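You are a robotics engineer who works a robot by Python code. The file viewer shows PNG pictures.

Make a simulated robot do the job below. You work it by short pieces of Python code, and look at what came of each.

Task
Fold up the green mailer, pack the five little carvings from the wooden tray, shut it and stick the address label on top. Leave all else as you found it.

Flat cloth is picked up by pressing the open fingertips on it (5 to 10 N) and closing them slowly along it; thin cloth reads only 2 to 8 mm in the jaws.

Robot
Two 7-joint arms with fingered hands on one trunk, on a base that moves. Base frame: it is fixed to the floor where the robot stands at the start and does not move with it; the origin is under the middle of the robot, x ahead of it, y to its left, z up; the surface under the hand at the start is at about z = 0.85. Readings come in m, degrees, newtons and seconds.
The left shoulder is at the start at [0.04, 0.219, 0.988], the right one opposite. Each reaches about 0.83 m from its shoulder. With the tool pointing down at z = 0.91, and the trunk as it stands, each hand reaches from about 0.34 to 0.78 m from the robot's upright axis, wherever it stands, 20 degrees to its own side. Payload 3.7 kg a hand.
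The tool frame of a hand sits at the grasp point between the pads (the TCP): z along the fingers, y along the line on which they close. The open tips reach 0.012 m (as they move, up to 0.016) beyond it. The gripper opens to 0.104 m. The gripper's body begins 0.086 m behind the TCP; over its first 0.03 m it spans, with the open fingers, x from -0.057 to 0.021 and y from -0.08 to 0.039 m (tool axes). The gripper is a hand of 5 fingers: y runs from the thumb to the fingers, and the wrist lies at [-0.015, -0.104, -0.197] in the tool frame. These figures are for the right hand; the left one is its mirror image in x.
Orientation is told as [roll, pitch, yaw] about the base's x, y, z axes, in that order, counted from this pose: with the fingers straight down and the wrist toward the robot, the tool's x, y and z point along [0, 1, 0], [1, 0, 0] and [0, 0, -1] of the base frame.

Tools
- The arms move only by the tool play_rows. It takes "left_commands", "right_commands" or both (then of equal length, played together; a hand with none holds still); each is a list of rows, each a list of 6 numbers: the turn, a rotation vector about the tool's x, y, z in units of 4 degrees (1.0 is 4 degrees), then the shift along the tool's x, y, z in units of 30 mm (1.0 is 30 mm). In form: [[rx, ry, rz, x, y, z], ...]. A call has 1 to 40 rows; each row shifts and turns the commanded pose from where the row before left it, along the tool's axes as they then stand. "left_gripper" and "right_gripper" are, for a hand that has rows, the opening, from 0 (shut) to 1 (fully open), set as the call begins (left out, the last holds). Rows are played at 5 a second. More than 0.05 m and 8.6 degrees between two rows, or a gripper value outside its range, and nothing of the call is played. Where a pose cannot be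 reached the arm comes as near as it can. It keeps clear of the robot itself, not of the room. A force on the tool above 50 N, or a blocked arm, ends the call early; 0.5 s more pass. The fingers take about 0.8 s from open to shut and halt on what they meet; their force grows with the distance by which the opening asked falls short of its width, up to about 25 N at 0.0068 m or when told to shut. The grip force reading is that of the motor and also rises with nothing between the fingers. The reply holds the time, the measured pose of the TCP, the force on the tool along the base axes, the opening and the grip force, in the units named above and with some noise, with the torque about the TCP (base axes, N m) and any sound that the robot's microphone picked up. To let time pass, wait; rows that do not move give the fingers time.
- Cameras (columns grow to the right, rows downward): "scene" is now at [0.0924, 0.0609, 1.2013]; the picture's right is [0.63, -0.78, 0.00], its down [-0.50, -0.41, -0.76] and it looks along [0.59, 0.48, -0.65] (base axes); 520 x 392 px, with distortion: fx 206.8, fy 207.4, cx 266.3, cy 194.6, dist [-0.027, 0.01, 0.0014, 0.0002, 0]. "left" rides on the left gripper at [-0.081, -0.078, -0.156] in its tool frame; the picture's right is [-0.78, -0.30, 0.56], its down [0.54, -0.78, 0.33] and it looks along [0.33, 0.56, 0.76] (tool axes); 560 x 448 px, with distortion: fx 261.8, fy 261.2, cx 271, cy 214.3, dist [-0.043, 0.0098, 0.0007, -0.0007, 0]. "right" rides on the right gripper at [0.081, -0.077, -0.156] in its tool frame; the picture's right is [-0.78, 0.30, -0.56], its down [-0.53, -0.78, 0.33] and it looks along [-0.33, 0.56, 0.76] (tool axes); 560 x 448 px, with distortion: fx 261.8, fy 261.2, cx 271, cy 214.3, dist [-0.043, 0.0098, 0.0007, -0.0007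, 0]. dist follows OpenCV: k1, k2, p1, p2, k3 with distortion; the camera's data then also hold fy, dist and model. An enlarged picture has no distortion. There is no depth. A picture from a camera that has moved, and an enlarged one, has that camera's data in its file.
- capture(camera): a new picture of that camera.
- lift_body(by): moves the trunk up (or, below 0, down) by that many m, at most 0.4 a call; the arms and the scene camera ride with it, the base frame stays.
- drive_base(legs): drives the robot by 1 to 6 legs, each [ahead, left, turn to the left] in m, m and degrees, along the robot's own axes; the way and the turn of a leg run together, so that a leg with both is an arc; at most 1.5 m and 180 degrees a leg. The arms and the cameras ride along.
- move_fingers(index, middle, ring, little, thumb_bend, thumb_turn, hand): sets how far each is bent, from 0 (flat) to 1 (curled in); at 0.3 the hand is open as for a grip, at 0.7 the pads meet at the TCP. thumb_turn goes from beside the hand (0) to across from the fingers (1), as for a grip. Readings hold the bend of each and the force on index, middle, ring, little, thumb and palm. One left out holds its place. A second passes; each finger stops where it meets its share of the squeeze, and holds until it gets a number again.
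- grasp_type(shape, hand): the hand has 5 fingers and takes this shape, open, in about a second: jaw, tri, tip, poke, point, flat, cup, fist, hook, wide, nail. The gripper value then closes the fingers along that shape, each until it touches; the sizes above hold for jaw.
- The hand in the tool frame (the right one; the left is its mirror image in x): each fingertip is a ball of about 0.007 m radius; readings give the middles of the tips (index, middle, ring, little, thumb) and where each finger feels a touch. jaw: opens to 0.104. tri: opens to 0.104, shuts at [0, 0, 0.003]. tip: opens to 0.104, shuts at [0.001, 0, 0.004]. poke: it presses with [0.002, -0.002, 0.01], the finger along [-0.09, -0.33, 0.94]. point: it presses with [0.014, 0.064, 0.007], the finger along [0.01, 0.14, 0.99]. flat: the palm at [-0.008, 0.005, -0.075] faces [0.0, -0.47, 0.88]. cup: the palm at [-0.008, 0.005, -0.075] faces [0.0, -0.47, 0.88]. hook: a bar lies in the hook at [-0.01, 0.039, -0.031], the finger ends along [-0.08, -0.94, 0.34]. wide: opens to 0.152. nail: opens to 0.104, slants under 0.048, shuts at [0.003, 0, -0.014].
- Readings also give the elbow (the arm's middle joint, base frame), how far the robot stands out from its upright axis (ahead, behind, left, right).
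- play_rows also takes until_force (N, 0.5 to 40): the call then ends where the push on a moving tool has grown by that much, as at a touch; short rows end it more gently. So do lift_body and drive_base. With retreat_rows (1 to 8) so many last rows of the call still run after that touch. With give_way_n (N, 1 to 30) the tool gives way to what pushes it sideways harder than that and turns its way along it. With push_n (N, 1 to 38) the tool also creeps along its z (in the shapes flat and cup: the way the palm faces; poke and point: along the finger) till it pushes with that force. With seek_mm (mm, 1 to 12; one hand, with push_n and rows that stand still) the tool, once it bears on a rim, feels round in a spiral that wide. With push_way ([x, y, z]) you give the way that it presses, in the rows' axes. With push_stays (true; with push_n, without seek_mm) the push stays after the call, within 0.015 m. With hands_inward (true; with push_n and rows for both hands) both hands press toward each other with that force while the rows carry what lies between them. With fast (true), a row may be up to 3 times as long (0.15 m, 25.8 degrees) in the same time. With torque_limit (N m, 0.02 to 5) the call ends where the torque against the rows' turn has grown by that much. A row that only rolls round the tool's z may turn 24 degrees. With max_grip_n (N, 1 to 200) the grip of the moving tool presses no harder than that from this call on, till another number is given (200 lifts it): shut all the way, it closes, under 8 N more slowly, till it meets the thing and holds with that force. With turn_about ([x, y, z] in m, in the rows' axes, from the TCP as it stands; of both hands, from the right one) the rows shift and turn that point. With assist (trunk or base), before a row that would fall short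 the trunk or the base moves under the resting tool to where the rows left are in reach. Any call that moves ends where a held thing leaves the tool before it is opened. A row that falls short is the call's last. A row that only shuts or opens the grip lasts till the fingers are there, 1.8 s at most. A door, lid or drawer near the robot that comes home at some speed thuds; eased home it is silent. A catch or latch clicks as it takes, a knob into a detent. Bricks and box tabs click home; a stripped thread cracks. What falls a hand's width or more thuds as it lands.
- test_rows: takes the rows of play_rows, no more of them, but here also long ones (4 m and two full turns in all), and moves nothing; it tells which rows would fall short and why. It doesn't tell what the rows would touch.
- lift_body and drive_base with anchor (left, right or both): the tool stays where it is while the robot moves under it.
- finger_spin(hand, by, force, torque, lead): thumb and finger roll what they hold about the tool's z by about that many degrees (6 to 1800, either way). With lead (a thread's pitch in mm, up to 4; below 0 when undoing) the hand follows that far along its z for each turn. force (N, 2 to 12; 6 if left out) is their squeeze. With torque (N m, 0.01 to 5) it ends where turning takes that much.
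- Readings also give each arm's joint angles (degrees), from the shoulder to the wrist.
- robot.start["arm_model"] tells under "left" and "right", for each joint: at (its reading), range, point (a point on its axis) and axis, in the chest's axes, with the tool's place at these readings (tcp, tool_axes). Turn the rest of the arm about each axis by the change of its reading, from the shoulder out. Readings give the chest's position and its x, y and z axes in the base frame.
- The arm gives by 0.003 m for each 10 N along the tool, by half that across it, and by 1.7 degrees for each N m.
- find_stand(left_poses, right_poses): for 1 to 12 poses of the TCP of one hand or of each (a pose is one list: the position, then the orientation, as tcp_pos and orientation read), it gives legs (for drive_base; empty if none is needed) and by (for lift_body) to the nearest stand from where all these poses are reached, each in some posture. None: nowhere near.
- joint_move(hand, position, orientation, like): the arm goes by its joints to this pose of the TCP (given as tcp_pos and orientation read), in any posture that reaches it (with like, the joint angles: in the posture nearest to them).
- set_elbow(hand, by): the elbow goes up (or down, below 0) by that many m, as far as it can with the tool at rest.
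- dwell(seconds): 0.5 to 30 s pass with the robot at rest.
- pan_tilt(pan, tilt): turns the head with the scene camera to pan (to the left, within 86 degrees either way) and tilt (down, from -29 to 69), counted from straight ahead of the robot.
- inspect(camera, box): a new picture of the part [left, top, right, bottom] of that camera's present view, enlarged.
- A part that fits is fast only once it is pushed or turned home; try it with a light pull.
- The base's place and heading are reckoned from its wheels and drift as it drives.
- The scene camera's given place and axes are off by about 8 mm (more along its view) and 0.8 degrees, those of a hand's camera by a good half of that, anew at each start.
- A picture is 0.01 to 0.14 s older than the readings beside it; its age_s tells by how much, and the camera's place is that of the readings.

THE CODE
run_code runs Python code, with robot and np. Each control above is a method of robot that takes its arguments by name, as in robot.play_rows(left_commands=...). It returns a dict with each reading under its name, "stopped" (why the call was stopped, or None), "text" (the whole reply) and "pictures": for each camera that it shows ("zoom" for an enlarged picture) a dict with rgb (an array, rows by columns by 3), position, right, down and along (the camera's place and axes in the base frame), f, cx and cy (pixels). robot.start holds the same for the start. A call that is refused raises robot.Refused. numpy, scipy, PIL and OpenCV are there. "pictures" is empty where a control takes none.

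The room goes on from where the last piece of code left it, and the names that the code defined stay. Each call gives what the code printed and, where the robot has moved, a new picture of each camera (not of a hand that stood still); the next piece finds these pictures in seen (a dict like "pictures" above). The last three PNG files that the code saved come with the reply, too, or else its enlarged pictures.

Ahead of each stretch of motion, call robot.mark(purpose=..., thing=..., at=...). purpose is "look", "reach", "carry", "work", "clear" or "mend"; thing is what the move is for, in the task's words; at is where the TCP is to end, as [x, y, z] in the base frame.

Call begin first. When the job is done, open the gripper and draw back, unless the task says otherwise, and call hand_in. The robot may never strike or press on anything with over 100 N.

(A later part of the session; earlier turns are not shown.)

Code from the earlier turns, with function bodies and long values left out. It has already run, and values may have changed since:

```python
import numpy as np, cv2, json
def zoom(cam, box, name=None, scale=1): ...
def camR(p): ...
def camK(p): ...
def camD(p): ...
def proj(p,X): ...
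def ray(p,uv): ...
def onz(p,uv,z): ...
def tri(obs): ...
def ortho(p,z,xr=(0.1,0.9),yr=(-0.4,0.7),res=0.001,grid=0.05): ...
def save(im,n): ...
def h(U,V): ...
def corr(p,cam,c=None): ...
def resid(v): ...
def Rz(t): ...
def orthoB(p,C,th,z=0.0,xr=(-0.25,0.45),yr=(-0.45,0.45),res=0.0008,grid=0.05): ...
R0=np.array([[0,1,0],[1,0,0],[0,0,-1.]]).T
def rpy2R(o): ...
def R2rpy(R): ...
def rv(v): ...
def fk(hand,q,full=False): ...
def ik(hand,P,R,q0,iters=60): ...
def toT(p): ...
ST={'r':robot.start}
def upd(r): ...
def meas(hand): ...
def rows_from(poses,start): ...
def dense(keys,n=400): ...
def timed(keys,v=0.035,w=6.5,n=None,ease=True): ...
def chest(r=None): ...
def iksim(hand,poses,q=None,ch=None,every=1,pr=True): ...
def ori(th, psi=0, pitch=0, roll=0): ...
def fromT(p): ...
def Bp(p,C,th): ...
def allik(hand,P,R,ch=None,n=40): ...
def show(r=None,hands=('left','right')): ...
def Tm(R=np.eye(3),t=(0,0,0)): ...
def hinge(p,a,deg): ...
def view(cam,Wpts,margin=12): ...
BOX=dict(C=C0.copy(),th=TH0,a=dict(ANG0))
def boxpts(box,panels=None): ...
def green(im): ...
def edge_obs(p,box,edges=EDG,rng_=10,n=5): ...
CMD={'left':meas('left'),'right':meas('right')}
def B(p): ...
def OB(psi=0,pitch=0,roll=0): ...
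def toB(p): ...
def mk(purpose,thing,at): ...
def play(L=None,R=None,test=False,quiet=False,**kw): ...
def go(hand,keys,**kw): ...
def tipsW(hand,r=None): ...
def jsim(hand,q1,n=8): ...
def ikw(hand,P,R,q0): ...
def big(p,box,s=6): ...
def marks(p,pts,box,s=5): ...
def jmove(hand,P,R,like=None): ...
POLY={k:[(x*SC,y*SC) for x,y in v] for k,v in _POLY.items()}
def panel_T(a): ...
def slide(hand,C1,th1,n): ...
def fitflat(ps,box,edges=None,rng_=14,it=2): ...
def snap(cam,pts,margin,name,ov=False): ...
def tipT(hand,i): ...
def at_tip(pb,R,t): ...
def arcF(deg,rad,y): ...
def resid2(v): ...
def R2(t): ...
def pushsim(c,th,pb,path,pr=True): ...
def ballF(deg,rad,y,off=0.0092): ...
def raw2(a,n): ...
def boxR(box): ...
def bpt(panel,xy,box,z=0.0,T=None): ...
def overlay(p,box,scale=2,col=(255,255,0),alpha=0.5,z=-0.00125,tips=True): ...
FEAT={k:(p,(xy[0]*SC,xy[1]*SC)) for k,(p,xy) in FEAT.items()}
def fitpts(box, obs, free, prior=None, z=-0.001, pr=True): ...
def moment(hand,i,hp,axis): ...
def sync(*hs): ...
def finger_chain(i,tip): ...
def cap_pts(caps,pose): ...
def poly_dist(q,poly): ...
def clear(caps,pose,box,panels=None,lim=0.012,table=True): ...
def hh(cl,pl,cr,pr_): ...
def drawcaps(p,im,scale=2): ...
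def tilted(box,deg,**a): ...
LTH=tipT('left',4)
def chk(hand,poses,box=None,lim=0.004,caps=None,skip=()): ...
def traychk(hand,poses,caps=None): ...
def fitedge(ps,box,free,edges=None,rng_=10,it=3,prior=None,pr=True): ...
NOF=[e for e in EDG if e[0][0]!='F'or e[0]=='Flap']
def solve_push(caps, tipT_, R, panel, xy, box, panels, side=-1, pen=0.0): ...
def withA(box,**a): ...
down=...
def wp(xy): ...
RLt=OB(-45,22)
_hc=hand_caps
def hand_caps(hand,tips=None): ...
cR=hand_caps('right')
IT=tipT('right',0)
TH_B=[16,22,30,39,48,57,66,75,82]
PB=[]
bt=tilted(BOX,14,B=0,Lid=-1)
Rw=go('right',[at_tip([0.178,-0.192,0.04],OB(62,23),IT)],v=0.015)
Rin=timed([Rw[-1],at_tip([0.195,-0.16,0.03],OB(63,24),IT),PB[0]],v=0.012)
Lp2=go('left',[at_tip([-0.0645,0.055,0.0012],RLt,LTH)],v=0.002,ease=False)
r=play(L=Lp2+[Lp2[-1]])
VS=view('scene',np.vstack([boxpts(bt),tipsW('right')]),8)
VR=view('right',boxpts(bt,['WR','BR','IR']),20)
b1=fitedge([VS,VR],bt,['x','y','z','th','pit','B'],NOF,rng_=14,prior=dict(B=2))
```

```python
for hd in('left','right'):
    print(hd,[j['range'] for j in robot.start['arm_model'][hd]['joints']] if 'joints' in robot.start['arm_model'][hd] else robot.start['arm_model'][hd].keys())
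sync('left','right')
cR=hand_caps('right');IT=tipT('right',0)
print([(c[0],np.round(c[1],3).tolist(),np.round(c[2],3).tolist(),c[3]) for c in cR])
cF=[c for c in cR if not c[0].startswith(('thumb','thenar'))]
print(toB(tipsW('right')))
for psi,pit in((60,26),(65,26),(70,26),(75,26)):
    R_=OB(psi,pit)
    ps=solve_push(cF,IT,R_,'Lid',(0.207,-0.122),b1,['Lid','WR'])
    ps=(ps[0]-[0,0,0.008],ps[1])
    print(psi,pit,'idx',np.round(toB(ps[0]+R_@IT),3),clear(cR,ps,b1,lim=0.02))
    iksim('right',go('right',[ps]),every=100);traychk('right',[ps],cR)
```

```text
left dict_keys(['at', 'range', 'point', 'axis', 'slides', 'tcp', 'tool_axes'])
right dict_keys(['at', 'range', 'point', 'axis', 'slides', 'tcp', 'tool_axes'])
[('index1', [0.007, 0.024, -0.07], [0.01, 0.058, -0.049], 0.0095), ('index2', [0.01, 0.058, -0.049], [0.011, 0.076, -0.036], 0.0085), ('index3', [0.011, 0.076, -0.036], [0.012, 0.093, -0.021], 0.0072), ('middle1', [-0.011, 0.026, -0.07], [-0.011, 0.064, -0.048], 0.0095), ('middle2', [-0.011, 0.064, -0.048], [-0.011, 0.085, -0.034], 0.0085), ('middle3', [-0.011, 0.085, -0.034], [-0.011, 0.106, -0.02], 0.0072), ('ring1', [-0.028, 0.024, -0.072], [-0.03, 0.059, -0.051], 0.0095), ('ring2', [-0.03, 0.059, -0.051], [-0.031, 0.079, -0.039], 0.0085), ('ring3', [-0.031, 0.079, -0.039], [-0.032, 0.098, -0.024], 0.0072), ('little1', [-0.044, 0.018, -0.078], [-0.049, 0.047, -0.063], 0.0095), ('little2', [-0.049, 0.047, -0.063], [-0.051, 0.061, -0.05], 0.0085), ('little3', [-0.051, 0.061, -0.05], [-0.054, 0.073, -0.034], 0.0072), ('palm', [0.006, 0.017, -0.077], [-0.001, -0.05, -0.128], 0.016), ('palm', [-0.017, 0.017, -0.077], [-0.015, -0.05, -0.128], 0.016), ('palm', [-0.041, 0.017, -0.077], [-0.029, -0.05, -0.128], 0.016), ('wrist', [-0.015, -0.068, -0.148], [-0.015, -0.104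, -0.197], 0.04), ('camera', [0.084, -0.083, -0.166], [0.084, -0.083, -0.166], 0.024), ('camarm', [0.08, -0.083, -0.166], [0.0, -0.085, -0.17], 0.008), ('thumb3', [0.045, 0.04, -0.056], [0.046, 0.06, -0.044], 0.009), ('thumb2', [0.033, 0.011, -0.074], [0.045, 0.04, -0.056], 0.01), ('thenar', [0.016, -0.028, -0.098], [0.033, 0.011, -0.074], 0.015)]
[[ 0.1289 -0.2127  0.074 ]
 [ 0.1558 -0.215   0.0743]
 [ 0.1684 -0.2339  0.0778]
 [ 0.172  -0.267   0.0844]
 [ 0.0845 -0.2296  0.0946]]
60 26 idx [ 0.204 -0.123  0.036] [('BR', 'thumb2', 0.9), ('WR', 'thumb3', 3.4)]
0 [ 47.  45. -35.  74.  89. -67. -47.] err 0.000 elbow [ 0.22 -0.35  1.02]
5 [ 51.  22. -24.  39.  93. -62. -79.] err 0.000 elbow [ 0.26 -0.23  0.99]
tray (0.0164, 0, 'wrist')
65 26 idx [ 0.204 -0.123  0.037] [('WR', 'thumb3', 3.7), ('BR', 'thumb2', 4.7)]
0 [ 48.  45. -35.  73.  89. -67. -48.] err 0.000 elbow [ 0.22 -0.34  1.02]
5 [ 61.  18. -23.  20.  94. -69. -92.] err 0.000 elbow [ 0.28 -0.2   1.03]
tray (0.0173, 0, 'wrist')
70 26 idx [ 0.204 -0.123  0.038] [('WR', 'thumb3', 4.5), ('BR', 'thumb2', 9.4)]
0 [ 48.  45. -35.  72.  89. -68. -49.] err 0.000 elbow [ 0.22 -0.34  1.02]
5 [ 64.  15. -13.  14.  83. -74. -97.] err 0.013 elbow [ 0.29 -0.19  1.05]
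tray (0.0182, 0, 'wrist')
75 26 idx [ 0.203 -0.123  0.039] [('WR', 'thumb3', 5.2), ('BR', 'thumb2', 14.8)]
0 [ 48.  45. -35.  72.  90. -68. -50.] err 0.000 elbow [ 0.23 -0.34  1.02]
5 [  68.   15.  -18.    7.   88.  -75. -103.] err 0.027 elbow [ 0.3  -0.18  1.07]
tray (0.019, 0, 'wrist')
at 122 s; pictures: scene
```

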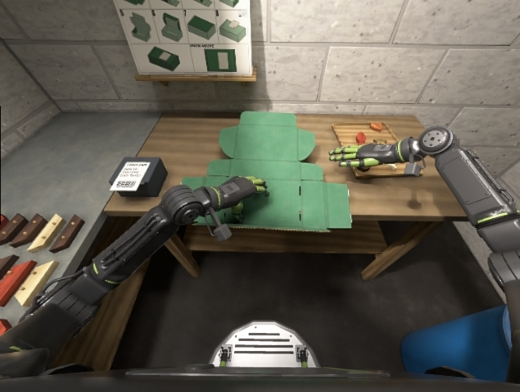

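```python
for hd in('left','right'):
    print(hd,robot.start['arm_model'][hd]['range'])
def plan_back(keys,box=BOX,pr=True):
    out=[]
    for th,psi,pit,rol,xy in keys:
        bx=withA(box,B=th,Lid=8,WR=6)
        R_=OB(psi,pit,rol)
        ps=solve_push(cF,IT,R_,'Lid',xy,bx,['Lid','WR'])
        out.append(ps)
        if pr: print(th,'idx',np.round(toB(ps[0]+R_@IT),3),clear(cR,ps,bx,lim=0.008), [x for x in clear([c for c in cR if c not in cF] if False else [c for c in cR if c[0].startswith(('thumb','thenar','cam','wrist','palm'))],ps,bx,lim=0.01)])
    return out
keys=[(14,62,26,0,(0.207,-0.122)),(30,66,24,0,(0.207,-0.124)),(45,72,22,0,(0.207,-0.126)),(60,80,22,0,(0.205,-0.128)),(72,86,22,0,(0.205,-0.13)),(80,90,22,0,(0.205,-0.13))]
PB=plan_back(keys)
iksim('right',PB)
print()
keys=[(14,62,26,0,(0.207,-0.122)),(30,64,24,10,(0.207,-0.122)),(45,68,22,20,(0.207,-0.12)),(60,72,22,30,(0.205,-0.12)),(72,76,22,35,(0.205,-0.12)),(80,80,22,40,(0.205,-0.12))]
PB2=plan_back(keys)
iksim('right',PB2)
print()
keys=[(14,62,26,0,(0.207,-0.122)),(30,64,24,-10,(0.207,-0.122)),(45,68,22,-20,(0.207,-0.12)),(60,72,22,-30,(0.205,-0.12)),(72,76,22,-35,(0.205,-0.12)),(80,80,22,-40,(0.205,-0.12))]
PB3=plan_back(keys)
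iksim('right',PB3)
```

```text
left [[-66.0, 170.0], [-23.0, 147.0], [-147.0, 147.0], [2.0, 144.0], [-164.0, 164.0], [-115.0, 115.0], [-172.0, 172.0]]
right [[-66.0, 170.0], [-23.0, 147.0], [-147.0, 147.0], [2.0, 144.0], [-164.0, 164.0], [-115.0, 115.0], [-172.0, 172.0]]
14 idx [ 0.208 -0.122  0.02 ] [('WR', 'thumb3', -7.7), ('BR', 'thumb2', 7.0)] [('WR', 'thumb3', -7.7), ('BR', 'thumb2', 7.0)]
30 idx [ 0.198 -0.124  0.054] [('WR', 'thumb3', -2.4)] [('WR', 'thumb3', -2.4)]
45 idx [ 0.178 -0.126  0.085] [('WR', 'index1', -0.0)] [('WR', 'thumb3', 4.7)]
60 idx [ 0.145 -0.128  0.11 ] [('WR', 'index1', -0.0)] []
72 idx [ 0.114 -0.13   0.122] [('WR', 'index2', -0.0)] []
80 idx [ 0.096 -0.13   0.127] [('WR', 'index3', -0.0)] []
0 [ 57.  19. -27.  24.  98. -64. -90.] err 0.000 elbow [ 0.27 -0.2   1.02]
1 [ 59.  21. -27.  30.  95. -69. -84.] err 0.000 elbow [ 0.28 -0.22  1.03]
2 [ 62.  23. -28.  33.  93. -77. -81.] err 0.000 elbow [ 0.28 -0.22  1.04]
3 [ 63.  24. -28.  36.  94. -85. -83.] err 0.000 elbow [ 0.29 -0.23  1.05]
4 [ 62.  26. -28.  40.  95. -91. -83.] err 0.000 elbow [ 0.28 -0.24  1.04]
5 [ 62.  26. -28.  41.  96. -94. -84.] err 0.000 elbow [ 0.28 -0.24  1.05]

14 idx [ 0.208 -0.122  0.02 ] [('WR', 'thumb3', -7.7), ('BR', 'thumb2', 7.0)] [('WR', 'thumb3', -7.7), ('BR', 'thumb2', 7.0)]
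30 idx [ 0.197 -0.122  0.055] [('WR', 'index1', -0.0)] [('WR', 'thumb3', 2.1)]
45 idx [ 0.174 -0.12   0.088] [('WR', 'index1', -0.0)] []
60 idx [ 0.139 -0.12   0.112] [('WR', 'index3', -0.0), ('Lid', 'index3', 6.7)] []
72 idx [ 0.115 -0.12   0.122] [('WR', 'index3', -0.0), ('Lid', 'index3', 6.7)] [('WR', 'thumb3', 4.5)]
80 idx [ 0.097 -0.12   0.127] [('WR', 'thumb3', -4.5), ('Lid', 'index3', 6.7)] [('WR', 'thumb3', -4.5)]
0 [ 57.  19. -27.  24.  98. -64. -90.] err 0.000 elbow [ 0.27 -0.2   1.02]
1 [ 70.  15. -20.   4.  88. -77. -91.] err 0.007 elbow [ 0.3  -0.18  1.08]
2 [ 73.  15. -20.   4.  84. -89. -83.] err 0.017 elbow [ 0.31 -0.18  1.1 ]
3 [  75.   15.  -19.    4.   84. -100.  -78.] err 0.024 elbow [ 0.31 -0.18  1.1 ]
4 [  75.   15.  -19.    4.   83. -107.  -77.] err 0.027 elbow [ 0.31 -0.18  1.1 ]
5 [  75.   15.  -19.    4.   82. -112.  -76.] err 0.036 elbow [ 0.31 -0.18  1.1 ]

14 idx [ 0.208 -0.122  0.02 ] [('WR', 'thumb3', -7.7), ('BR', 'thumb2', 7.0)] [('WR', 'thumb3', -7.7), ('BR', 'thumb2', 7.0)]
30 idx [ 0.201 -0.122  0.05 ] [('WR', 'thumb3', -9.4)] [('WR', 'thumb3', -9.4)]
45 idx [ 0.189 -0.12   0.077] [('WR', 'thumb3', -10.1)] [('WR', 'thumb3', -10.1)]
60 idx [ 0.167 -0.12   0.1  ] [('WR', 'thumb3', -9.5)] [('WR', 'thumb3', -9.5)]
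72 idx [ 0.143 -0.12   0.117] [('WR', 'thumb3', -5.6)] [('WR', 'thumb3', -5.6)]
80 idx [ 0.123 -0.12   0.126] [('WR', 'thumb3', -2.7)] [('WR', 'thumb3', -2.7)]
0 [ 57.  19. -27.  24.  98. -64. -90.] err 0.000 elbow [ 0.27 -0.2   1.02]
1 [ 49.  26. -29.  52.  91. -56. -75.] err 0.000 elbow [ 0.25 -0.25  0.99]
2 [ 45.  31. -30.  66.  85. -52. -70.] err 0.000 elbow [ 0.24 -0.28  0.98]
3 [ 41.  35. -29.  79.  80. -46. -68.] err 0.000 elbow [ 0.22 -0.3   0.98]
4 [ 37.  39. -27.  87.  81. -45. -69.] err 0.000 elbow [ 0.2  -0.32  0.97]
5 [ 34.  40. -25.  91.  82. -44. -73.] err 0.000 elbow [ 0.19 -0.33  0.97]
at 122 s; pictures: none, as the robot has not moved
```

```python
def OF(psi,elev=0,pron=0,hand='right'):
    s=-1 if hand=='right' else 1
    return Rz(BOX['th']+np.radians(psi))@rv(np.array([0,-1,0.])*np.radians(elev))@rv(np.array([s,0,0.])*np.radians(pron))@rv(np.array([0,-1,0.])*np.radians(28))@R0
cO=[c for c in cR if c[0].startswith(('thumb','thenar','cam','wrist','palm'))]
def plan_back(keys,box=BOX,pr=True):
    out=[]
    for th,psi,el,pron,xy in keys:
        bx=withA(box,B=th,Lid=min(8,th*0.3),WR=min(6,th*0.2))
        R_=OF(psi,el,pron)
        ps=solve_push(cF,IT,R_,'Lid',xy,bx,['Lid','WR'])
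        out.append(ps)
        if pr: print(th,'idx',np.round(toB(ps[0]+R_@IT),3),clear(cF,ps,bx,lim=0.008),clear(cO,ps,bx,lim=0.012))
    return out
keys=[(17,62,-2,14,(0.207,-0.118)),(30,64,-2,20,(0.207,-0.118)),(45,68,-2,28,(0.207,-0.116)),(60,74,-3,38,(0.205,-0.115)),(72,80,-4,45,(0.205,-0.115)),(80,84,-4,50,(0.205,-0.115))]
PB=plan_back(keys)
iksim('right',PB);traychk('right',PB,cR)
```

```text
17 idx [ 0.209 -0.118  0.019] [('WR', 'middle1', -0.0)] [('WR', 'thumb3', 0.4), ('BR', 'thumb2', 1.2), ('table', 'thumb3', 10.4)]
30 idx [ 0.201 -0.118  0.051] [('WR', 'index1', -0.0)] [('WR', 'thumb3', -5.1), ('BR', 'thumb2', 9.4)]
45 idx [ 0.184 -0.116  0.08 ] [('WR', 'index1', -0.0)] [('WR', 'thumb3', -8.6)]
60 idx [ 0.156 -0.115  0.105] [('WR', 'index1', -0.0)] [('WR', 'thumb3', -9.0)]
72 idx [ 0.127 -0.115  0.12 ] [('WR', 'index1', -0.0)] [('WR', 'thumb3', -4.1)]
80 idx [ 0.104 -0.115  0.126] [('WR', 'index1', -0.0)] [('WR', 'thumb3', -1.3)]
0 [ 51.  22. -27.  38.  96. -56. -94.] err 0.000 elbow [ 0.26 -0.22  0.99]
1 [ 49.  24. -26.  49.  93. -56. -91.] err 0.000 elbow [ 0.25 -0.24  0.99]
2 [ 48.  27. -25.  57.  91. -57. -94.] err 0.000 elbow [ 0.25 -0.25  0.99]
3 [  46.   29.  -23.   65.   92.  -60. -100.] err 0.000 elbow [ 0.24 -0.27  0.98]
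4 [  45.   31.  -22.   70.   94.  -63. -106.] err 0.000 elbow [ 0.23 -0.28  0.98]
5 [  43.   32.  -19.   74.   95.  -65. -112.] err 0.000 elbow [ 0.23 -0.29  0.98]
tray (0.0095, 0, 'wrist')
at 122 s; pictures: none, as the robot has not moved
```

```python
import io,contextlib
def trayd(caps,ps):
    W,rad,nm=cap_pts(caps,ps);Wt=toT(W);tl=-0.238+(Wt[:,0]-0.51)*0.065
    d=np.sqrt(np.maximum(0,0.508-Wt[:,0])**2+np.maximum(0,Wt[:,1]-tl)**2+np.maximum(0,Wt[:,2]-np.where(Wt[:,1]<-0.255,0.874,0.865))**2)-rad
    return d.min()
def qof(hand,ps,q=None):
    c,A=chest();q=np.array(ST['r'][hand+'_joint angles']) if q is None else q
    for _ in range(3): q,e=ik(hand,A.T@(ps[0]-c),A.T@ps[1],q)
    return q,e
res=[]
for psi in(52,57,62):
  for X in(0.215,0.225,0.235):
    for pron in(8,16):
      for el in(0,-3):
        R_=OF(psi,el,pron);ps=at_tip((X,-0.112,0.036),R_,IT)
        q,e=qof('right',ps);c=clear(cR,ps,b1,lim=0.03)
        res.append((psi,X,pron,el,round(q[3]),round(e,3),round(trayd(cR,ps),3),c[:3]))
for r_ in res:
    if r_[4]>22 and r_[7][0][2]>2: print(r_)
print([np.round(toB(bpt('WR',xy,b1,-0.0025)),3) for xy in POLY['WR']])
print([np.round(toB(bpt('BR',xy,b1,-0.0025)),3) for xy in POLY['BR']])
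```

```text
(52, 0.225, 8, 0, 51, np.float64(0.0), np.float64(0.022), [('BR', 'thenar', 4.3), ('WR', 'thumb2', 7.4), ('Lid', 'thumb3', 18.1)])
(52, 0.225, 8, -3, 53, np.float64(0.0), np.float64(0.033), [('BR', 'thenar', 3.3), ('WR', 'thumb2', 4.1), ('Lid', 'thumb3', 16.4)])
(52, 0.225, 16, 0, 55, np.float64(0.0), np.float64(0.026), [('BR', 'thenar', 5.1), ('WR', 'middle1', 5.3), ('IR', 'camera', 19.9)])
(52, 0.225, 16, -3, 57, np.float64(0.0), np.float64(0.036), [('WR', 'middle1', 2.4), ('BR', 'thenar', 3.4), ('Lid', 'thumb3', 20.5)])
(52, 0.235, 8, 0, 47, np.float64(0.0), np.float64(0.022), [('WR', 'thumb2', 8.9), ('BR', 'thenar', 13.1), ('Lid', 'thumb3', 20.5)])
(52, 0.235, 8, -3, 48, np.float64(0.0), np.float64(0.033), [('WR', 'thumb2', 5.2), ('BR', 'thenar', 12.3), ('Lid', 'thumb3', 18.7)])
(52, 0.235, 16, 0, 51, np.float64(0.0), np.float64(0.025), [('WR', 'middle1', 8.0), ('BR', 'thenar', 13.6), ('IR', 'camera', 16.3)])
(52, 0.235, 16, -3, 52, np.float64(0.0), np.float64(0.036), [('WR', 'middle1', 5.0), ('BR', 'thenar', 12.3), ('Lid', 'thumb3', 22.9)])
(57, 0.215, 8, 0, 46, np.float64(0.0), np.float64(0.022), [('BR', 'thenar', 3.0), ('WR', 'index1', 7.8), ('Lid', 'thumb3', 18.9)])
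(57, 0.215, 8, -3, 48, np.float64(0.0), np.float64(0.032), [('BR', 'thenar', 2.2), ('WR', 'index1', 4.7), ('Lid', 'thumb3', 17.4)])
(57, 0.215, 16, 0, 51, np.float64(0.0), np.float64(0.025), [('BR', 'thenar', 3.8), ('WR', 'middle1', 4.7), ('IR', 'camera', 19.2)])
(57, 0.225, 8, 0, 40, np.float64(0.0), np.float64(0.022), [('WR', 'thumb2', 8.7), ('BR', 'thenar', 11.9), ('Lid', 'thumb3', 20.9)])
(57, 0.225, 8, -3, 43, np.float64(0.0), np.float64(0.032), [('WR', 'thumb2', 5.5), ('BR', 'thenar', 11.2), ('Lid', 'thumb3', 19.4)])
(57, 0.225, 16, 0, 46, np.float64(0.0), np.float64(0.025), [('WR', 'middle1', 7.1), ('BR', 'thenar', 12.3), ('IR', 'camera', 15.7)])
(57, 0.225, 16, -3, 48, np.float64(0.0), np.float64(0.035), [('WR', 'middle1', 4.2), ('BR', 'thenar', 11.1), ('Lid', 'thumb3', 23.2)])
(57, 0.235, 8, 0, 34, np.float64(0.0), np.float64(0.022), [('WR', 'thumb2', 10.3), ('BR', 'thenar', 20.8), ('IR', 'camera', 21.3)])
(57, 0.235, 8, -3, 36, np.float64(0.0), np.float64(0.032), [('WR', 'thumb2', 6.8), ('BR', 'thenar', 20.2), ('Lid', 'thumb3', 21.5)])
(57, 0.235, 16, 0, 40, np.float64(0.0), np.float64(0.025), [('WR', 'middle1', 9.8), ('IR', 'camera', 12.1), ('BR', 'thenar', 21.1)])
(57, 0.235, 16, -3, 42, np.float64(0.0), np.float64(0.035), [('WR', 'middle1', 6.9), ('BR', 'thenar', 20.1), ('IR', 'camera', 22.7)])
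(62, 0.215, 8, 0, 32, np.float64(0.0), np.float64(0.018), [('WR', 'index1', 9.1), ('BR', 'thenar', 10.9), ('Lid', 'thumb3', 22.2)])
(62, 0.215, 8, -3, 35, np.float64(0.0), np.float64(0.031), [('WR', 'index1', 6.0), ('BR', 'thenar', 10.4), ('Lid', 'thumb3', 20.9)])
(62, 0.215, 16, 0, 39, np.float64(0.0), np.float64(0.022), [('WR', 'middle1', 6.0), ('BR', 'thenar', 11.3), ('IR', 'camera', 15.3)])
(62, 0.215, 16, -3, 41, np.float64(0.0), np.float64(0.035), [('WR', 'middle1', 3.2), ('BR', 'thenar', 10.2), ('Lid', 'middle3', 22.9)])
(62, 0.225, 8, -3, 26, np.float64(0.0), np.float64(0.031), [('WR', 'thumb2', 7.0), ('BR', 'thenar', 19.4), ('Lid', 'thumb3', 22.7)])
(62, 0.225, 16, 0, 32, np.float64(0.0), np.float64(0.022), [('WR', 'middle1', 8.8), ('IR', 'camera', 12.3), ('BR', 'thenar', 20.1)])
(62, 0.225, 16, -3, 35, np.float64(0.0), np.float64(0.034), [('WR', 'middle1', 5.9), ('BR', 'thenar', 19.2), ('IR', 'camera', 22.4)])
(62, 0.235, 16, -3, 26, np.float64(0.0), np.float64(0.034), [('WR', 'middle1', 8.6), ('IR', 'camera', 19.9), ('table', 'thumb3', 26.5)])
[array([ 0.141, -0.107,  0.05 ]), array([ 0.145, -0.124,  0.051]), array([ 0.156, -0.139,  0.054]), array([ 0.176, -0.156,  0.06 ]), array([ 0.2  , -0.168,  0.067]), array([ 0.255, -0.168,  0.083]), array([ 0.275, -0.108,  0.089])]
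[array([ 0.075, -0.115,  0.029]), array([ 0.075, -0.183,  0.029]), array([ 0.079, -0.187,  0.03 ]), array([ 0.121, -0.187,  0.044]), array([ 0.133, -0.163,  0.047]), array([ 0.136, -0.116,  0.048])]
at 122 s; pictures: none, as the robot has not moved
```

```python
Ri=OF(57,0,11)
Pin=at_tip((0.230,-0.110,0.036),Ri,IT)
Rin=go('right',[at_tip((0.165,-0.212,0.052),OF(57,-8,6),IT),at_tip((0.188,-0.178,0.037),Ri,IT),Pin],v=0.022,w=5)
chk('right',Rin,b1,lim=0.007,caps=cR);traychk('right',Rin,cR);iksim('right',Rin,every=3)
play(R=Rin,test=True)
```

```text
right near: clear
tray (0.014, 8, 'wrist')
0 [ 47.  47. -34.  74.  89. -67. -49.] err 0.000 elbow [ 0.22 -0.35  1.02]
3 [ 43.  38. -25.  60.  94. -61. -72.] err 0.000 elbow [ 0.22 -0.31  0.99]
6 [ 43.  27. -19.  52.  92. -57. -84.] err 0.000 elbow [ 0.23 -0.26  0.97]
9 [ 49.  19. -18.  42.  87. -55. -86.] err 0.000 elbow [ 0.25 -0.21  0.98]
10 [ 50.  17. -18.  40.  86. -55. -87.] err 0.000 elbow [ 0.26 -0.21  0.98]
TEST 11 rows: every row is in reach
right fingertips at the last pose, as now bent (base frame): [[0.629, 0.083, 0.887], [0.653, 0.086, 0.897], [0.669, 0.069, 0.901], [0.679, 0.037, 0.902], [0.585, 0.053, 0.888]]
at 122 s; pictures: scene
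```

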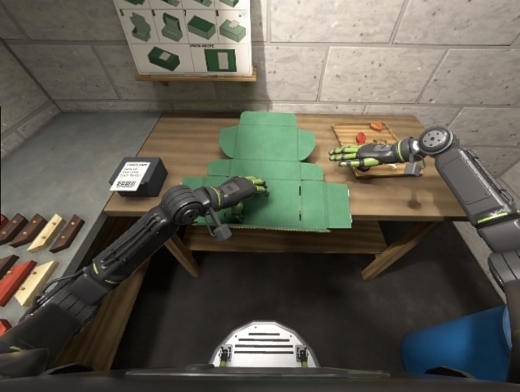

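```python
mk('reach','green mailer: fingers under the lid to raise the back wall',Pin[0])
r=play(R=Rin)
show(hands=['left'])
print(np.round(toB(tipsW('right')),3))
a=snap('right',boxpts(b1,['WR','BR','Lid']),20,'a.png')
```

```text
right off target 0.0014 m 0.3 deg
t 125.3 stopped: None
  right tcp [0.6233, 0.0074, 0.8271] ori [-12.2, -27.5, 73.1] F [0.4, -0.8, -1.0] w 0.0 fing [0.0, 0.1, 0.1, 0.0, 0.1, 0.0] q [51.2, 20.7, -27.2, 39.8, 95.4, -51.4, -86.7]
  >> right joints allow a turn about the tool's z of: [30.0, -10.0]
t 125.3 stopped: None
  left tcp [0.3466, 0.1679, 0.8776] ori [0.2, -21.9, -34.5] F [-0.8, 0.1, 4.8] w 0.0835 fing [0.1, 0.0, 0.1, 0.0, 4.4, 0.0] q [25.7, 32.1, -39.9, 117.6, 39.4, -53.2, 4.7]
  >> right joints allow a turn about the tool's z of: [30.0, -10.0]
[[ 0.231 -0.111  0.035]
 [ 0.257 -0.113  0.044]
 [ 0.269 -0.132  0.048]
 [ 0.272 -0.166  0.049]
 [ 0.184 -0.131  0.036]]
at 125 s; pictures: scene, right, a.png
```

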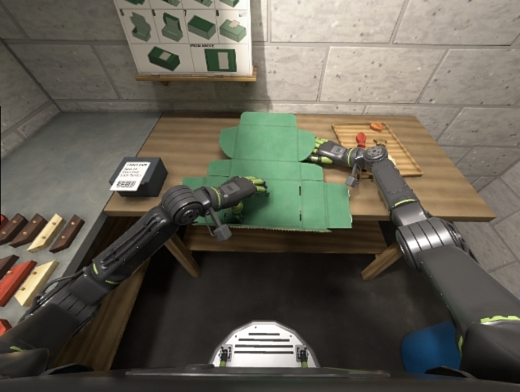

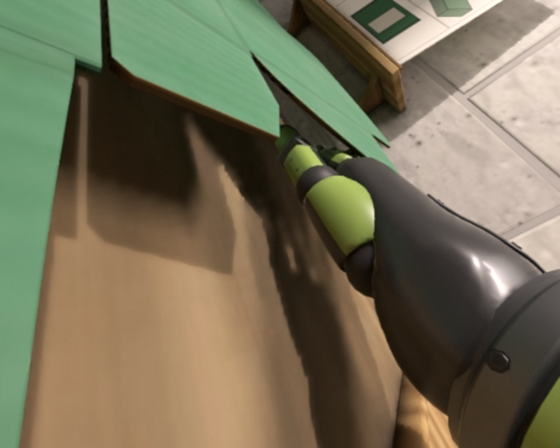

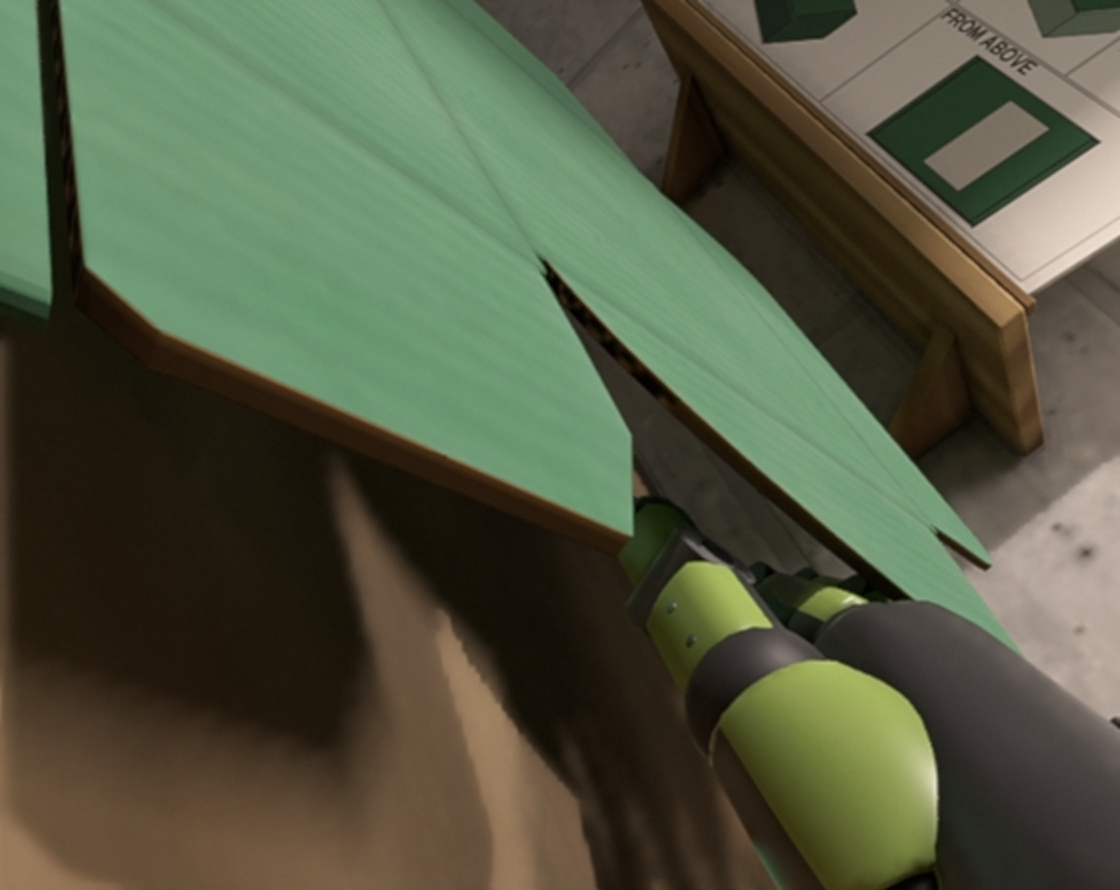

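```python
sync('left')
HL=(B([-0.020,0.03,0.017]),OB(-42,-7))
cL=hand_caps('left')
tl=np.array(ST['r']['left_fingertips'])
print(np.round(toB(tl@HL[1].T+HL[0]),3))
for b_ in(80,90,100): print(b_,clear(cL,HL,withA(BOX,B=b_,Lid=8),lim=0.025))
Lr=go('left',[(HL[0]+[0,0,0.015],HL[1])],v=0.02,w=6)
Ld=timed([Lr[-1],(HL[0]+[0,0,0.001],HL[1])],n=3,ease=False)
for ps in Lr+Ld: print(np.round(toB(tl[[0,2,4]]@ps[1].T+ps[0]),3).tolist())
mk('work','green mailer: hold the base down',HL[0])
r=play(L=Lr+Ld)
r=play(L=[CMD['left']]*3,push_n=22,push_way=down(HL[1]),push_stays=True)
show(hands=['right'])
print(np.round(toB(tipsW('left')),3))
a=snap('scene',boxpts(b1),12,'a.png')
```

```text
[[ 0.012 -0.007  0.007]
 [ 0.024  0.005  0.007]
 [ 0.036  0.016  0.01 ]
 [ 0.048  0.028  0.026]
 [-0.058  0.065  0.019]]
80 [('base', 'index3', -0.3), ('table', 'index3', 2.2), ('F', 'thumb3', 13.0), ('B', 'little3', 24.1)]
90 [('base', 'index3', -0.3), ('table', 'index3', 2.2), ('F', 'thumb3', 13.0), ('B', 'little2', 19.4), ('Lid', 'little1', 22.4)]
100 [('base', 'index3', -0.3), ('table', 'index3', 2.2), ('Lid', 'little1', 10.0), ('B', 'little1', 10.4), ('F', 'thumb3', 13.0)]
[[-0.0, -0.012, 0.036], [0.023, 0.01, 0.04], [-0.063, 0.059, 0.003]]
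[[0.002, -0.012, 0.034], [0.026, 0.011, 0.038], [-0.062, 0.06, 0.008]]
[[0.005, -0.011, 0.031], [0.028, 0.011, 0.035], [-0.062, 0.062, 0.014]]
[[0.008, -0.01, 0.028], [0.031, 0.012, 0.032], [-0.061, 0.063, 0.02]]
[[0.01, -0.009, 0.026], [0.033, 0.014, 0.029], [-0.06, 0.064, 0.026]]
[[0.011, -0.007, 0.023], [0.035, 0.015, 0.027], [-0.058, 0.064, 0.031]]
[[0.012, -0.007, 0.022], [0.036, 0.016, 0.025], [-0.058, 0.065, 0.034]]
[[0.012, -0.007, 0.017], [0.036, 0.016, 0.021], [-0.058, 0.065, 0.029]]
[[0.012, -0.007, 0.013], [0.036, 0.016, 0.016], [-0.058, 0.065, 0.025]]
[[0.012, -0.007, 0.008], [0.036, 0.016, 0.011], [-0.058, 0.065, 0.02]]
  left off target 0.0049 m 0.9 deg
t 127.7 stopped: None
  left tcp [0.3572, 0.1727, 0.8735] ori [0.0, 6.1, -31.1] F [0.8, -0.2, 7.6] w 0.0834 fing [0.0, 7.6, 0.0, 0.0, 0.0, 0.0] q [45.2, 21.4, -47.6, 104.0, 44.3, -85.7, 11.5]
  >> left joints allow a turn about the tool's z of: [170.0, -60.0]
  left off target 0.0062 m 1.2 deg
t 128.8 stopped: None
  left tcp [0.3594, 0.1739, 0.8678] ori [0.2, 4.9, -31.1] F [1.7, 1.5, 18.0] w 0.0826 fing [1.1, 15.9, 0.1, 0.1, 0.0, 0.1] q [44.2, 21.7, -47.6, 104.0, 43.4, -83.7, 11.1]
  >> left joints allow a turn about the tool's z of: [160.0, -60.0]
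t 128.8 stopped: None
  right tcp [0.622, 0.0061, 0.8286] ori [-12.4, -27.4, 73.1] F [-0.2, -0.7, -2.3] w 0.0959 fing [2.4, 0.1, 0.1, 0.0, 0.0, 0.0] q [51.4, 20.6, -27.2, 39.5, 95.3, -51.3, -86.9]
  >> left joints allow a turn about the tool's z of: [160.0, -60.0]
[[ 0.016 -0.008  0.008]
 [ 0.027  0.005  0.01 ]
 [ 0.039  0.014  0.012]
 [ 0.051  0.027  0.028]
 [-0.054  0.063  0.017]]
at 129 s; pictures: scene, right, left, a.png
```

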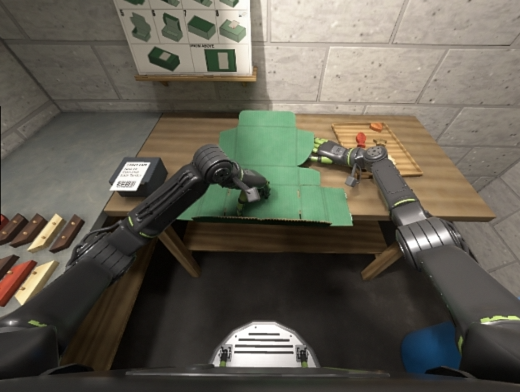

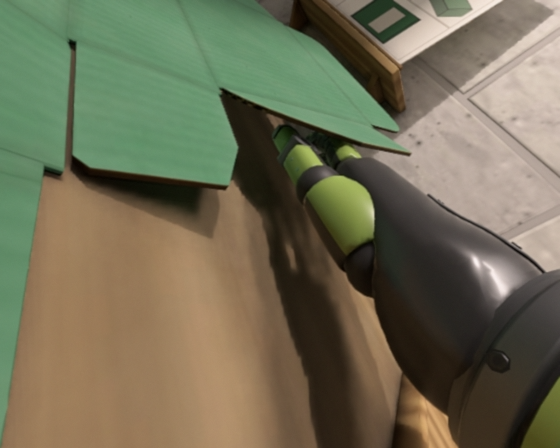

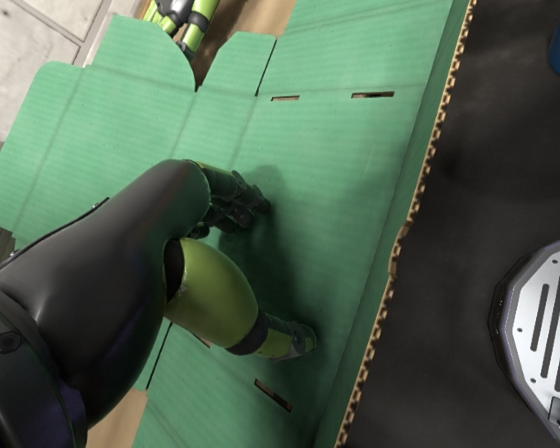

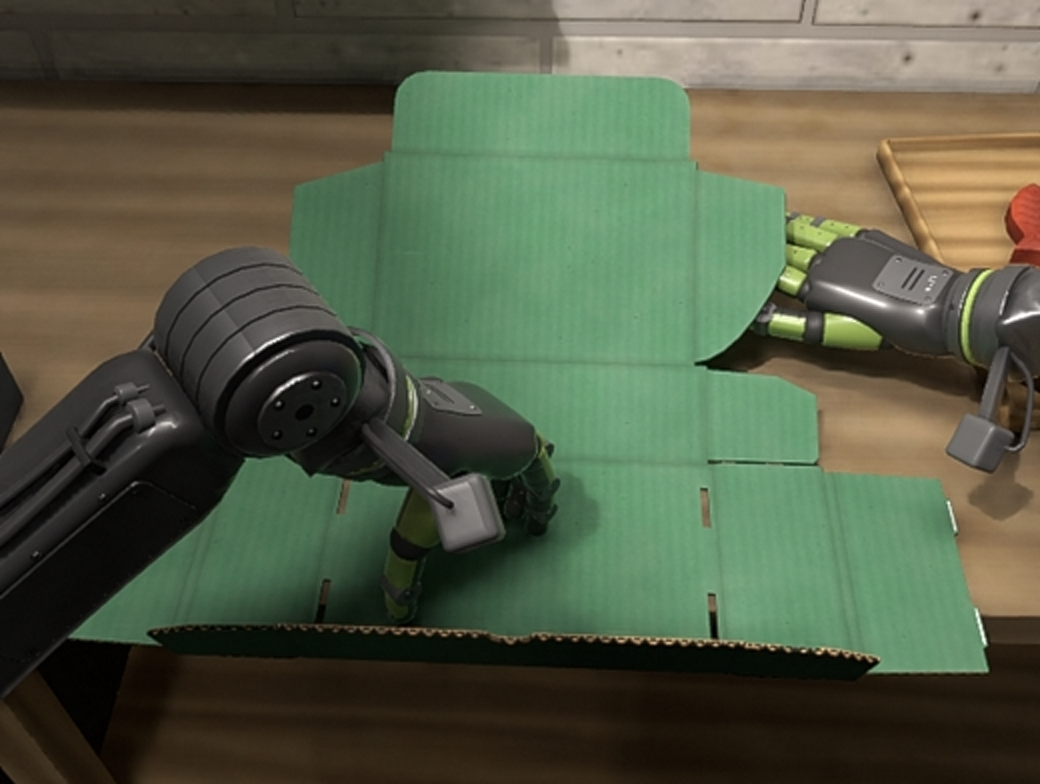

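```python
pl=corr(robot.capture(camera='left')['pictures']['left'],'left');pr_=corr(robot.capture(camera='right')['pictures']['right'],'right')
b2=fitedge([a,pl,pr_],withA(BOX,B=17,Lid=5,WR=6),['x','y','th','B','Lid','WR','F'],rng_=12,it=4)
b2=fitedge([a,pl,pr_],b2,['x','y','th','B','Lid','WR','F'],rng_=5,it=3)
save(overlay(a,b2),'a.png');save(overlay(pl,b2),'b.png');save(overlay(pr_,b2),'c.png')
```

```text
C T [0.4053 0.0589 0.8512] th 10.9 pit 0.0 rol 0.0 {'F': 71.6, 'B': 19.9, 'Lid': 8.2, 'WR': 17.0} [59, 34, 21] res 0.65
C T [0.4048 0.0587 0.8512] th 11.0 pit 0.0 rol 0.0 {'F': 72.0, 'B': 20.0, 'Lid': 8.0, 'WR': 16.0} [50, 32, 26] res 0.45
at 129 s; pictures: a.png, b.png, c.png
```

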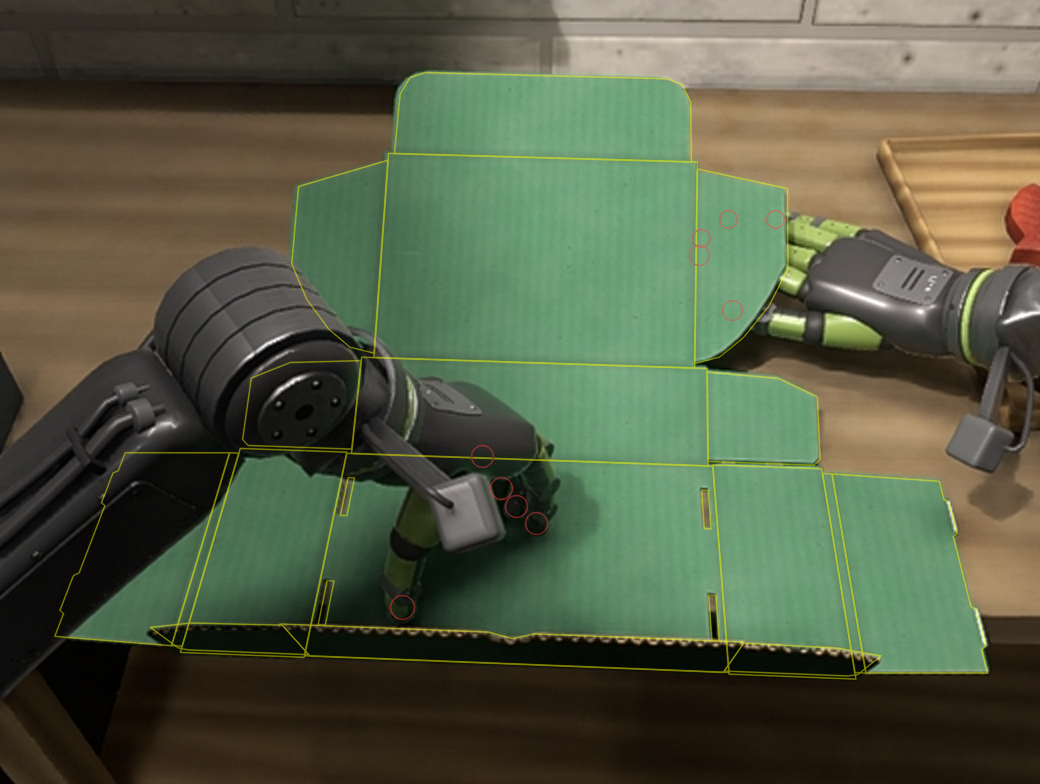

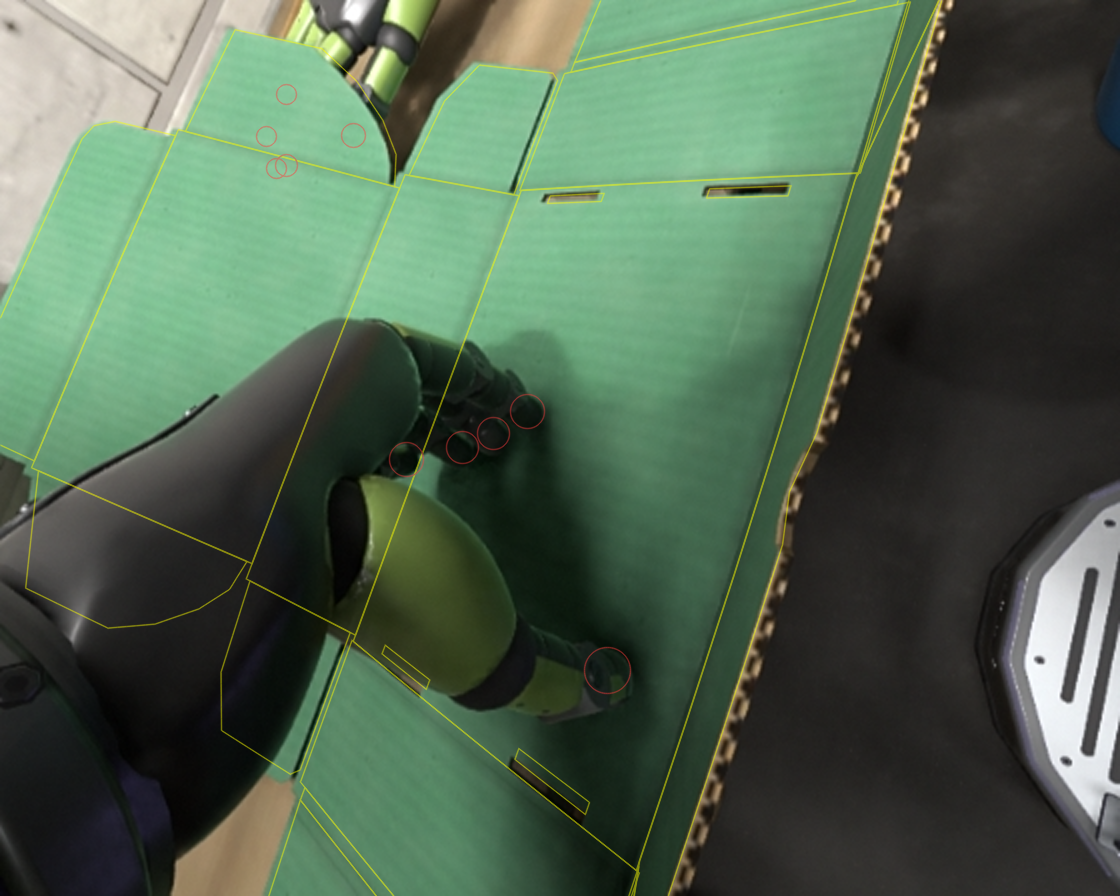

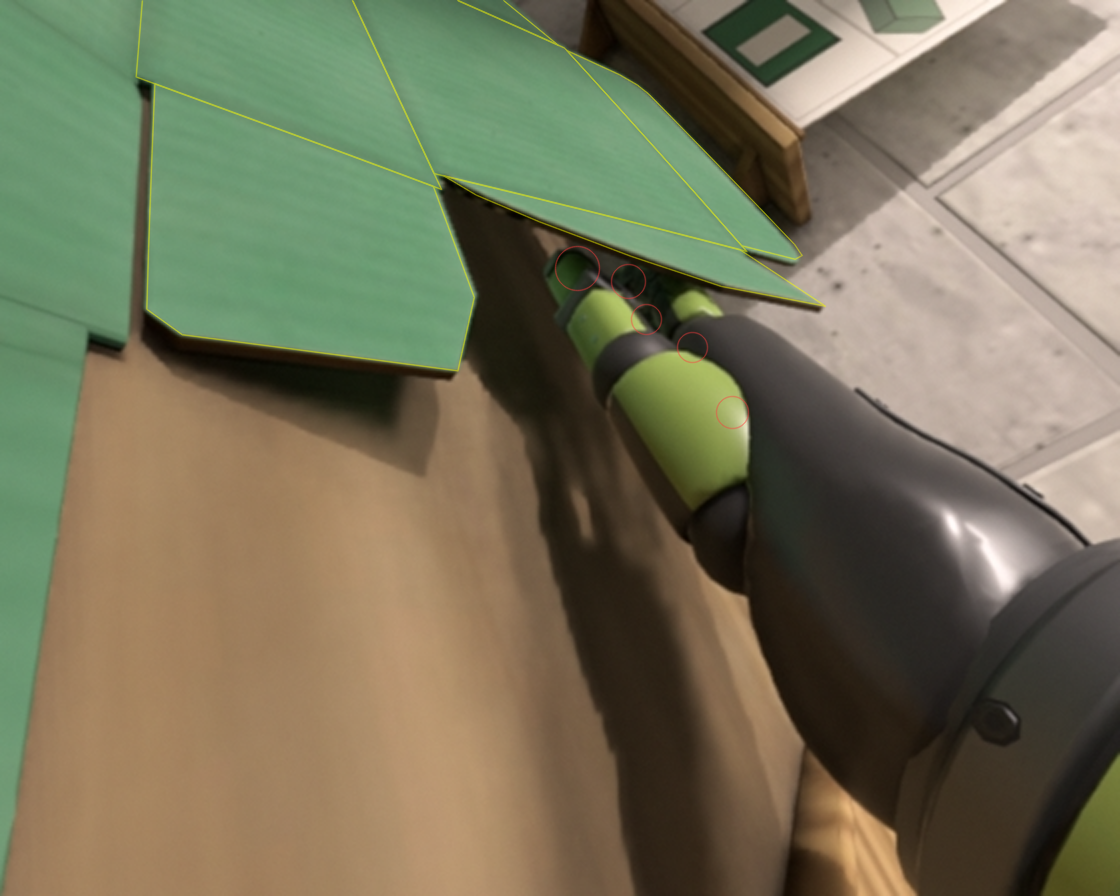

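```python
BOX=withA(dict(b2),B=0,Lid=0,WR=0,F=71)
sync('right')
def contact(caps,ps,bx,panels=('Lid','WR')):
    W,rad,nm=cap_pts(caps,ps);T=panel_T(bx['a']);Q=(W-bx['C'])@boxR(bx);best=None
    for k in panels:
        q=(Q-T[k][:3,3])@T[k][:3,:3];d=poly_dist(q,POLY[k])-rad;j=d.argmin()
        if best is None or d[j]<best[0]: best=(d[j],k,nm[j],np.round(q[j,:2],3))
    return best[1:]
def plan_back(keys,box=BOX,pr=True):
    out=[];q=None
    for th,psi,el,pron,xy,lid,wr in keys:
        bx=withA(box,B=th,Lid=lid,WR=wr)
        R_=OF(psi,el,pron)
        ps=solve_push(cR,IT,R_,'Lid',xy,bx,['Lid','WR'])
        out.append(ps);q,e=qof('right',ps,q)
        if pr: print(th,'idx',np.round(toB(ps[0]+R_@IT),3),contact(cR,ps,bx),[x for x in clear(cR,ps,bx,lim=0.008) if x[2]>0.2],np.round(q),round(e,3))
    return out
keys=[(20,57,0,11,(0.235,-0.110),8,16),(32,62,3,14,(0.232,-0.108),12,14),(45,68,5,18,(0.230,-0.104),12,10),(58,75,5,20,(0.23,-0.098),11,8),(70,81,4,20,(0.23,-0.09),10,6),(82,86,2,18,(0.23,-0.08),10,5),
      (95,90,0,14,(0.23,-0.07),10,4),(110,93,-4,8,(0.23,-0.06),9,4),(125,95,-8,0,(0.23,-0.06),8,4),(135,96,-10,-5,(0.23,-0.06),7,4)]
PB=plan_back(keys)
print(np.round(toB(CMD['right'][0]+CMD['right'][1]@IT),3))
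```

```text
20 idx [ 0.234 -0.11   0.039] ('WR', 'thumb2', array([ 0.18 , -0.143])) [] [ 52.  18. -22.  36.  90. -54. -89.] 0.0
32 idx [ 0.224 -0.108  0.068] ('WR', 'thumb2', array([ 0.186, -0.146])) [] [ 54.  17. -16.  36.  89. -60. -94.] 0.0
45 idx [ 0.208 -0.104  0.095] ('WR', 'thumb2', array([ 0.192, -0.148])) [] [ 55.  17. -13.  37.  89. -66. -99.] 0.0
58 idx [ 0.186 -0.098  0.12 ] ('WR', 'thumb2', array([ 0.202, -0.148])) [] [  57.   17.  -12.   37.   89.  -73. -101.] 0.0
70 idx [ 0.161 -0.09   0.139] ('WR', 'thumb2', array([ 0.213, -0.145])) [] [ 58.  18. -14.  40.  89. -79. -99.] 0.0
82 idx [ 0.128 -0.08   0.154] ('WR', 'thumb2', array([ 0.224, -0.139])) [('Lid', 'thumb3', 4.4)] [ 57.  20. -18.  48.  92. -83. -93.] 0.0
95 idx [ 0.09  -0.07   0.161] ('WR', 'thumb3', array([ 0.235, -0.11 ])) [('Lid', 'thumb3', 0.4)] [ 55.  23. -22.  58.  96. -85. -85.] 0.0
110 idx [ 0.043 -0.06   0.156] ('Lid', 'thumb3', array([ 0.247, -0.102])) [('WR', 'thumb3', 0.5)] [ 52.  28. -29.  70.  99. -85. -74.] 0.0
125 idx [-0.003 -0.06   0.135] ('Lid', 'thumb3', array([ 0.258, -0.102])) [('WR', 'thumb3', 0.8)] [ 49.  34. -34.  79. 103. -85. -64.] 0.0
135 idx [-0.03  -0.06   0.113] ('Lid', 'thumb3', array([ 0.261, -0.102])) [('WR', 'thumb3', 1.0)] [ 47.  37. -38.  84. 105. -83. -60.] 0.0
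[ 0.23  -0.112  0.037]
at 129 s; pictures: scene
```

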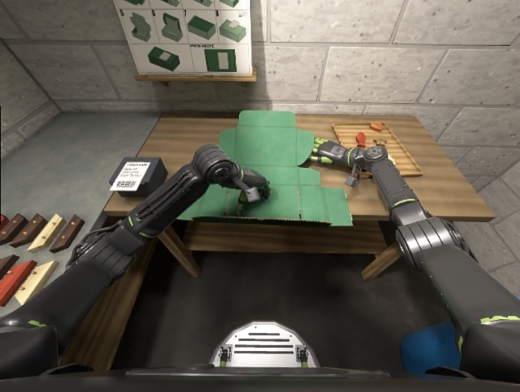

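```python
up=go('right',PB[1:6],v=0.022,w=5)
print(len(up))
mk('work','green mailer: fold the back wall up',up[-1][0])
r=play(R=up)
show(hands=['left'])
a=view('scene',np.vstack([boxpts(withA(BOX,B=82,Lid=10)),boxpts(BOX,['base','IR','IL'])]),12)
pl=corr(r['pictures']['left'],'left') if 'left' in r['pictures'] else corr(robot.capture(camera='left')['pictures']['left'],'left')
pr_=corr(robot.capture(camera='right')['pictures']['right'],'right')
b2=fitedge([a,pl,pr_],withA(BOX,B=80,Lid=10,WR=6),['x','y','th','B','Lid','WR','F'],rng_=12,it=4)
save(overlay(a,b2),'a.png');save(overlay(pr_,b2),'c.png')
```

```text
9
  right off target 0.0012 m 0.4 deg
t 131.8 stopped: None
  right tcp [0.5619, 0.0284, 0.948] ori [-20.7, -28.9, 106.5] F [1.4, 0.1, -0.6] w 0.0 fing [0.0, 0.0, 0.1, 0.0, 1.3, 0.0] q [59.5, 24.1, -28.7, 46.9, 102.9, -78.1, -94.3]
  >> right joints allow a turn about the tool's z of: [240.0, -20.0]
t 131.8 stopped: None
  left tcp [0.3591, 0.1743, 0.868] ori [0.3, 4.2, -31.0] F [-2.5, 2.9, 22.9] w 0.0833 fing [0.0, 23.2, 0.1, 0.0, 0.0, 0.0] q [44.0, 21.9, -47.6, 104.2, 43.1, -83.3, 11.1]
  >> right joints allow a turn about the tool's z of: [240.0, -20.0]
C T [0.4053 0.0596 0.8512] th 11.1 pit 0.0 rol 0.0 {'F': 71.6, 'B': 82.1, 'Lid': 5.8, 'WR': 6.9} [50, 19, 42] res 0.48
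at 132 s; pictures: scene, right, a.png, c.png
```

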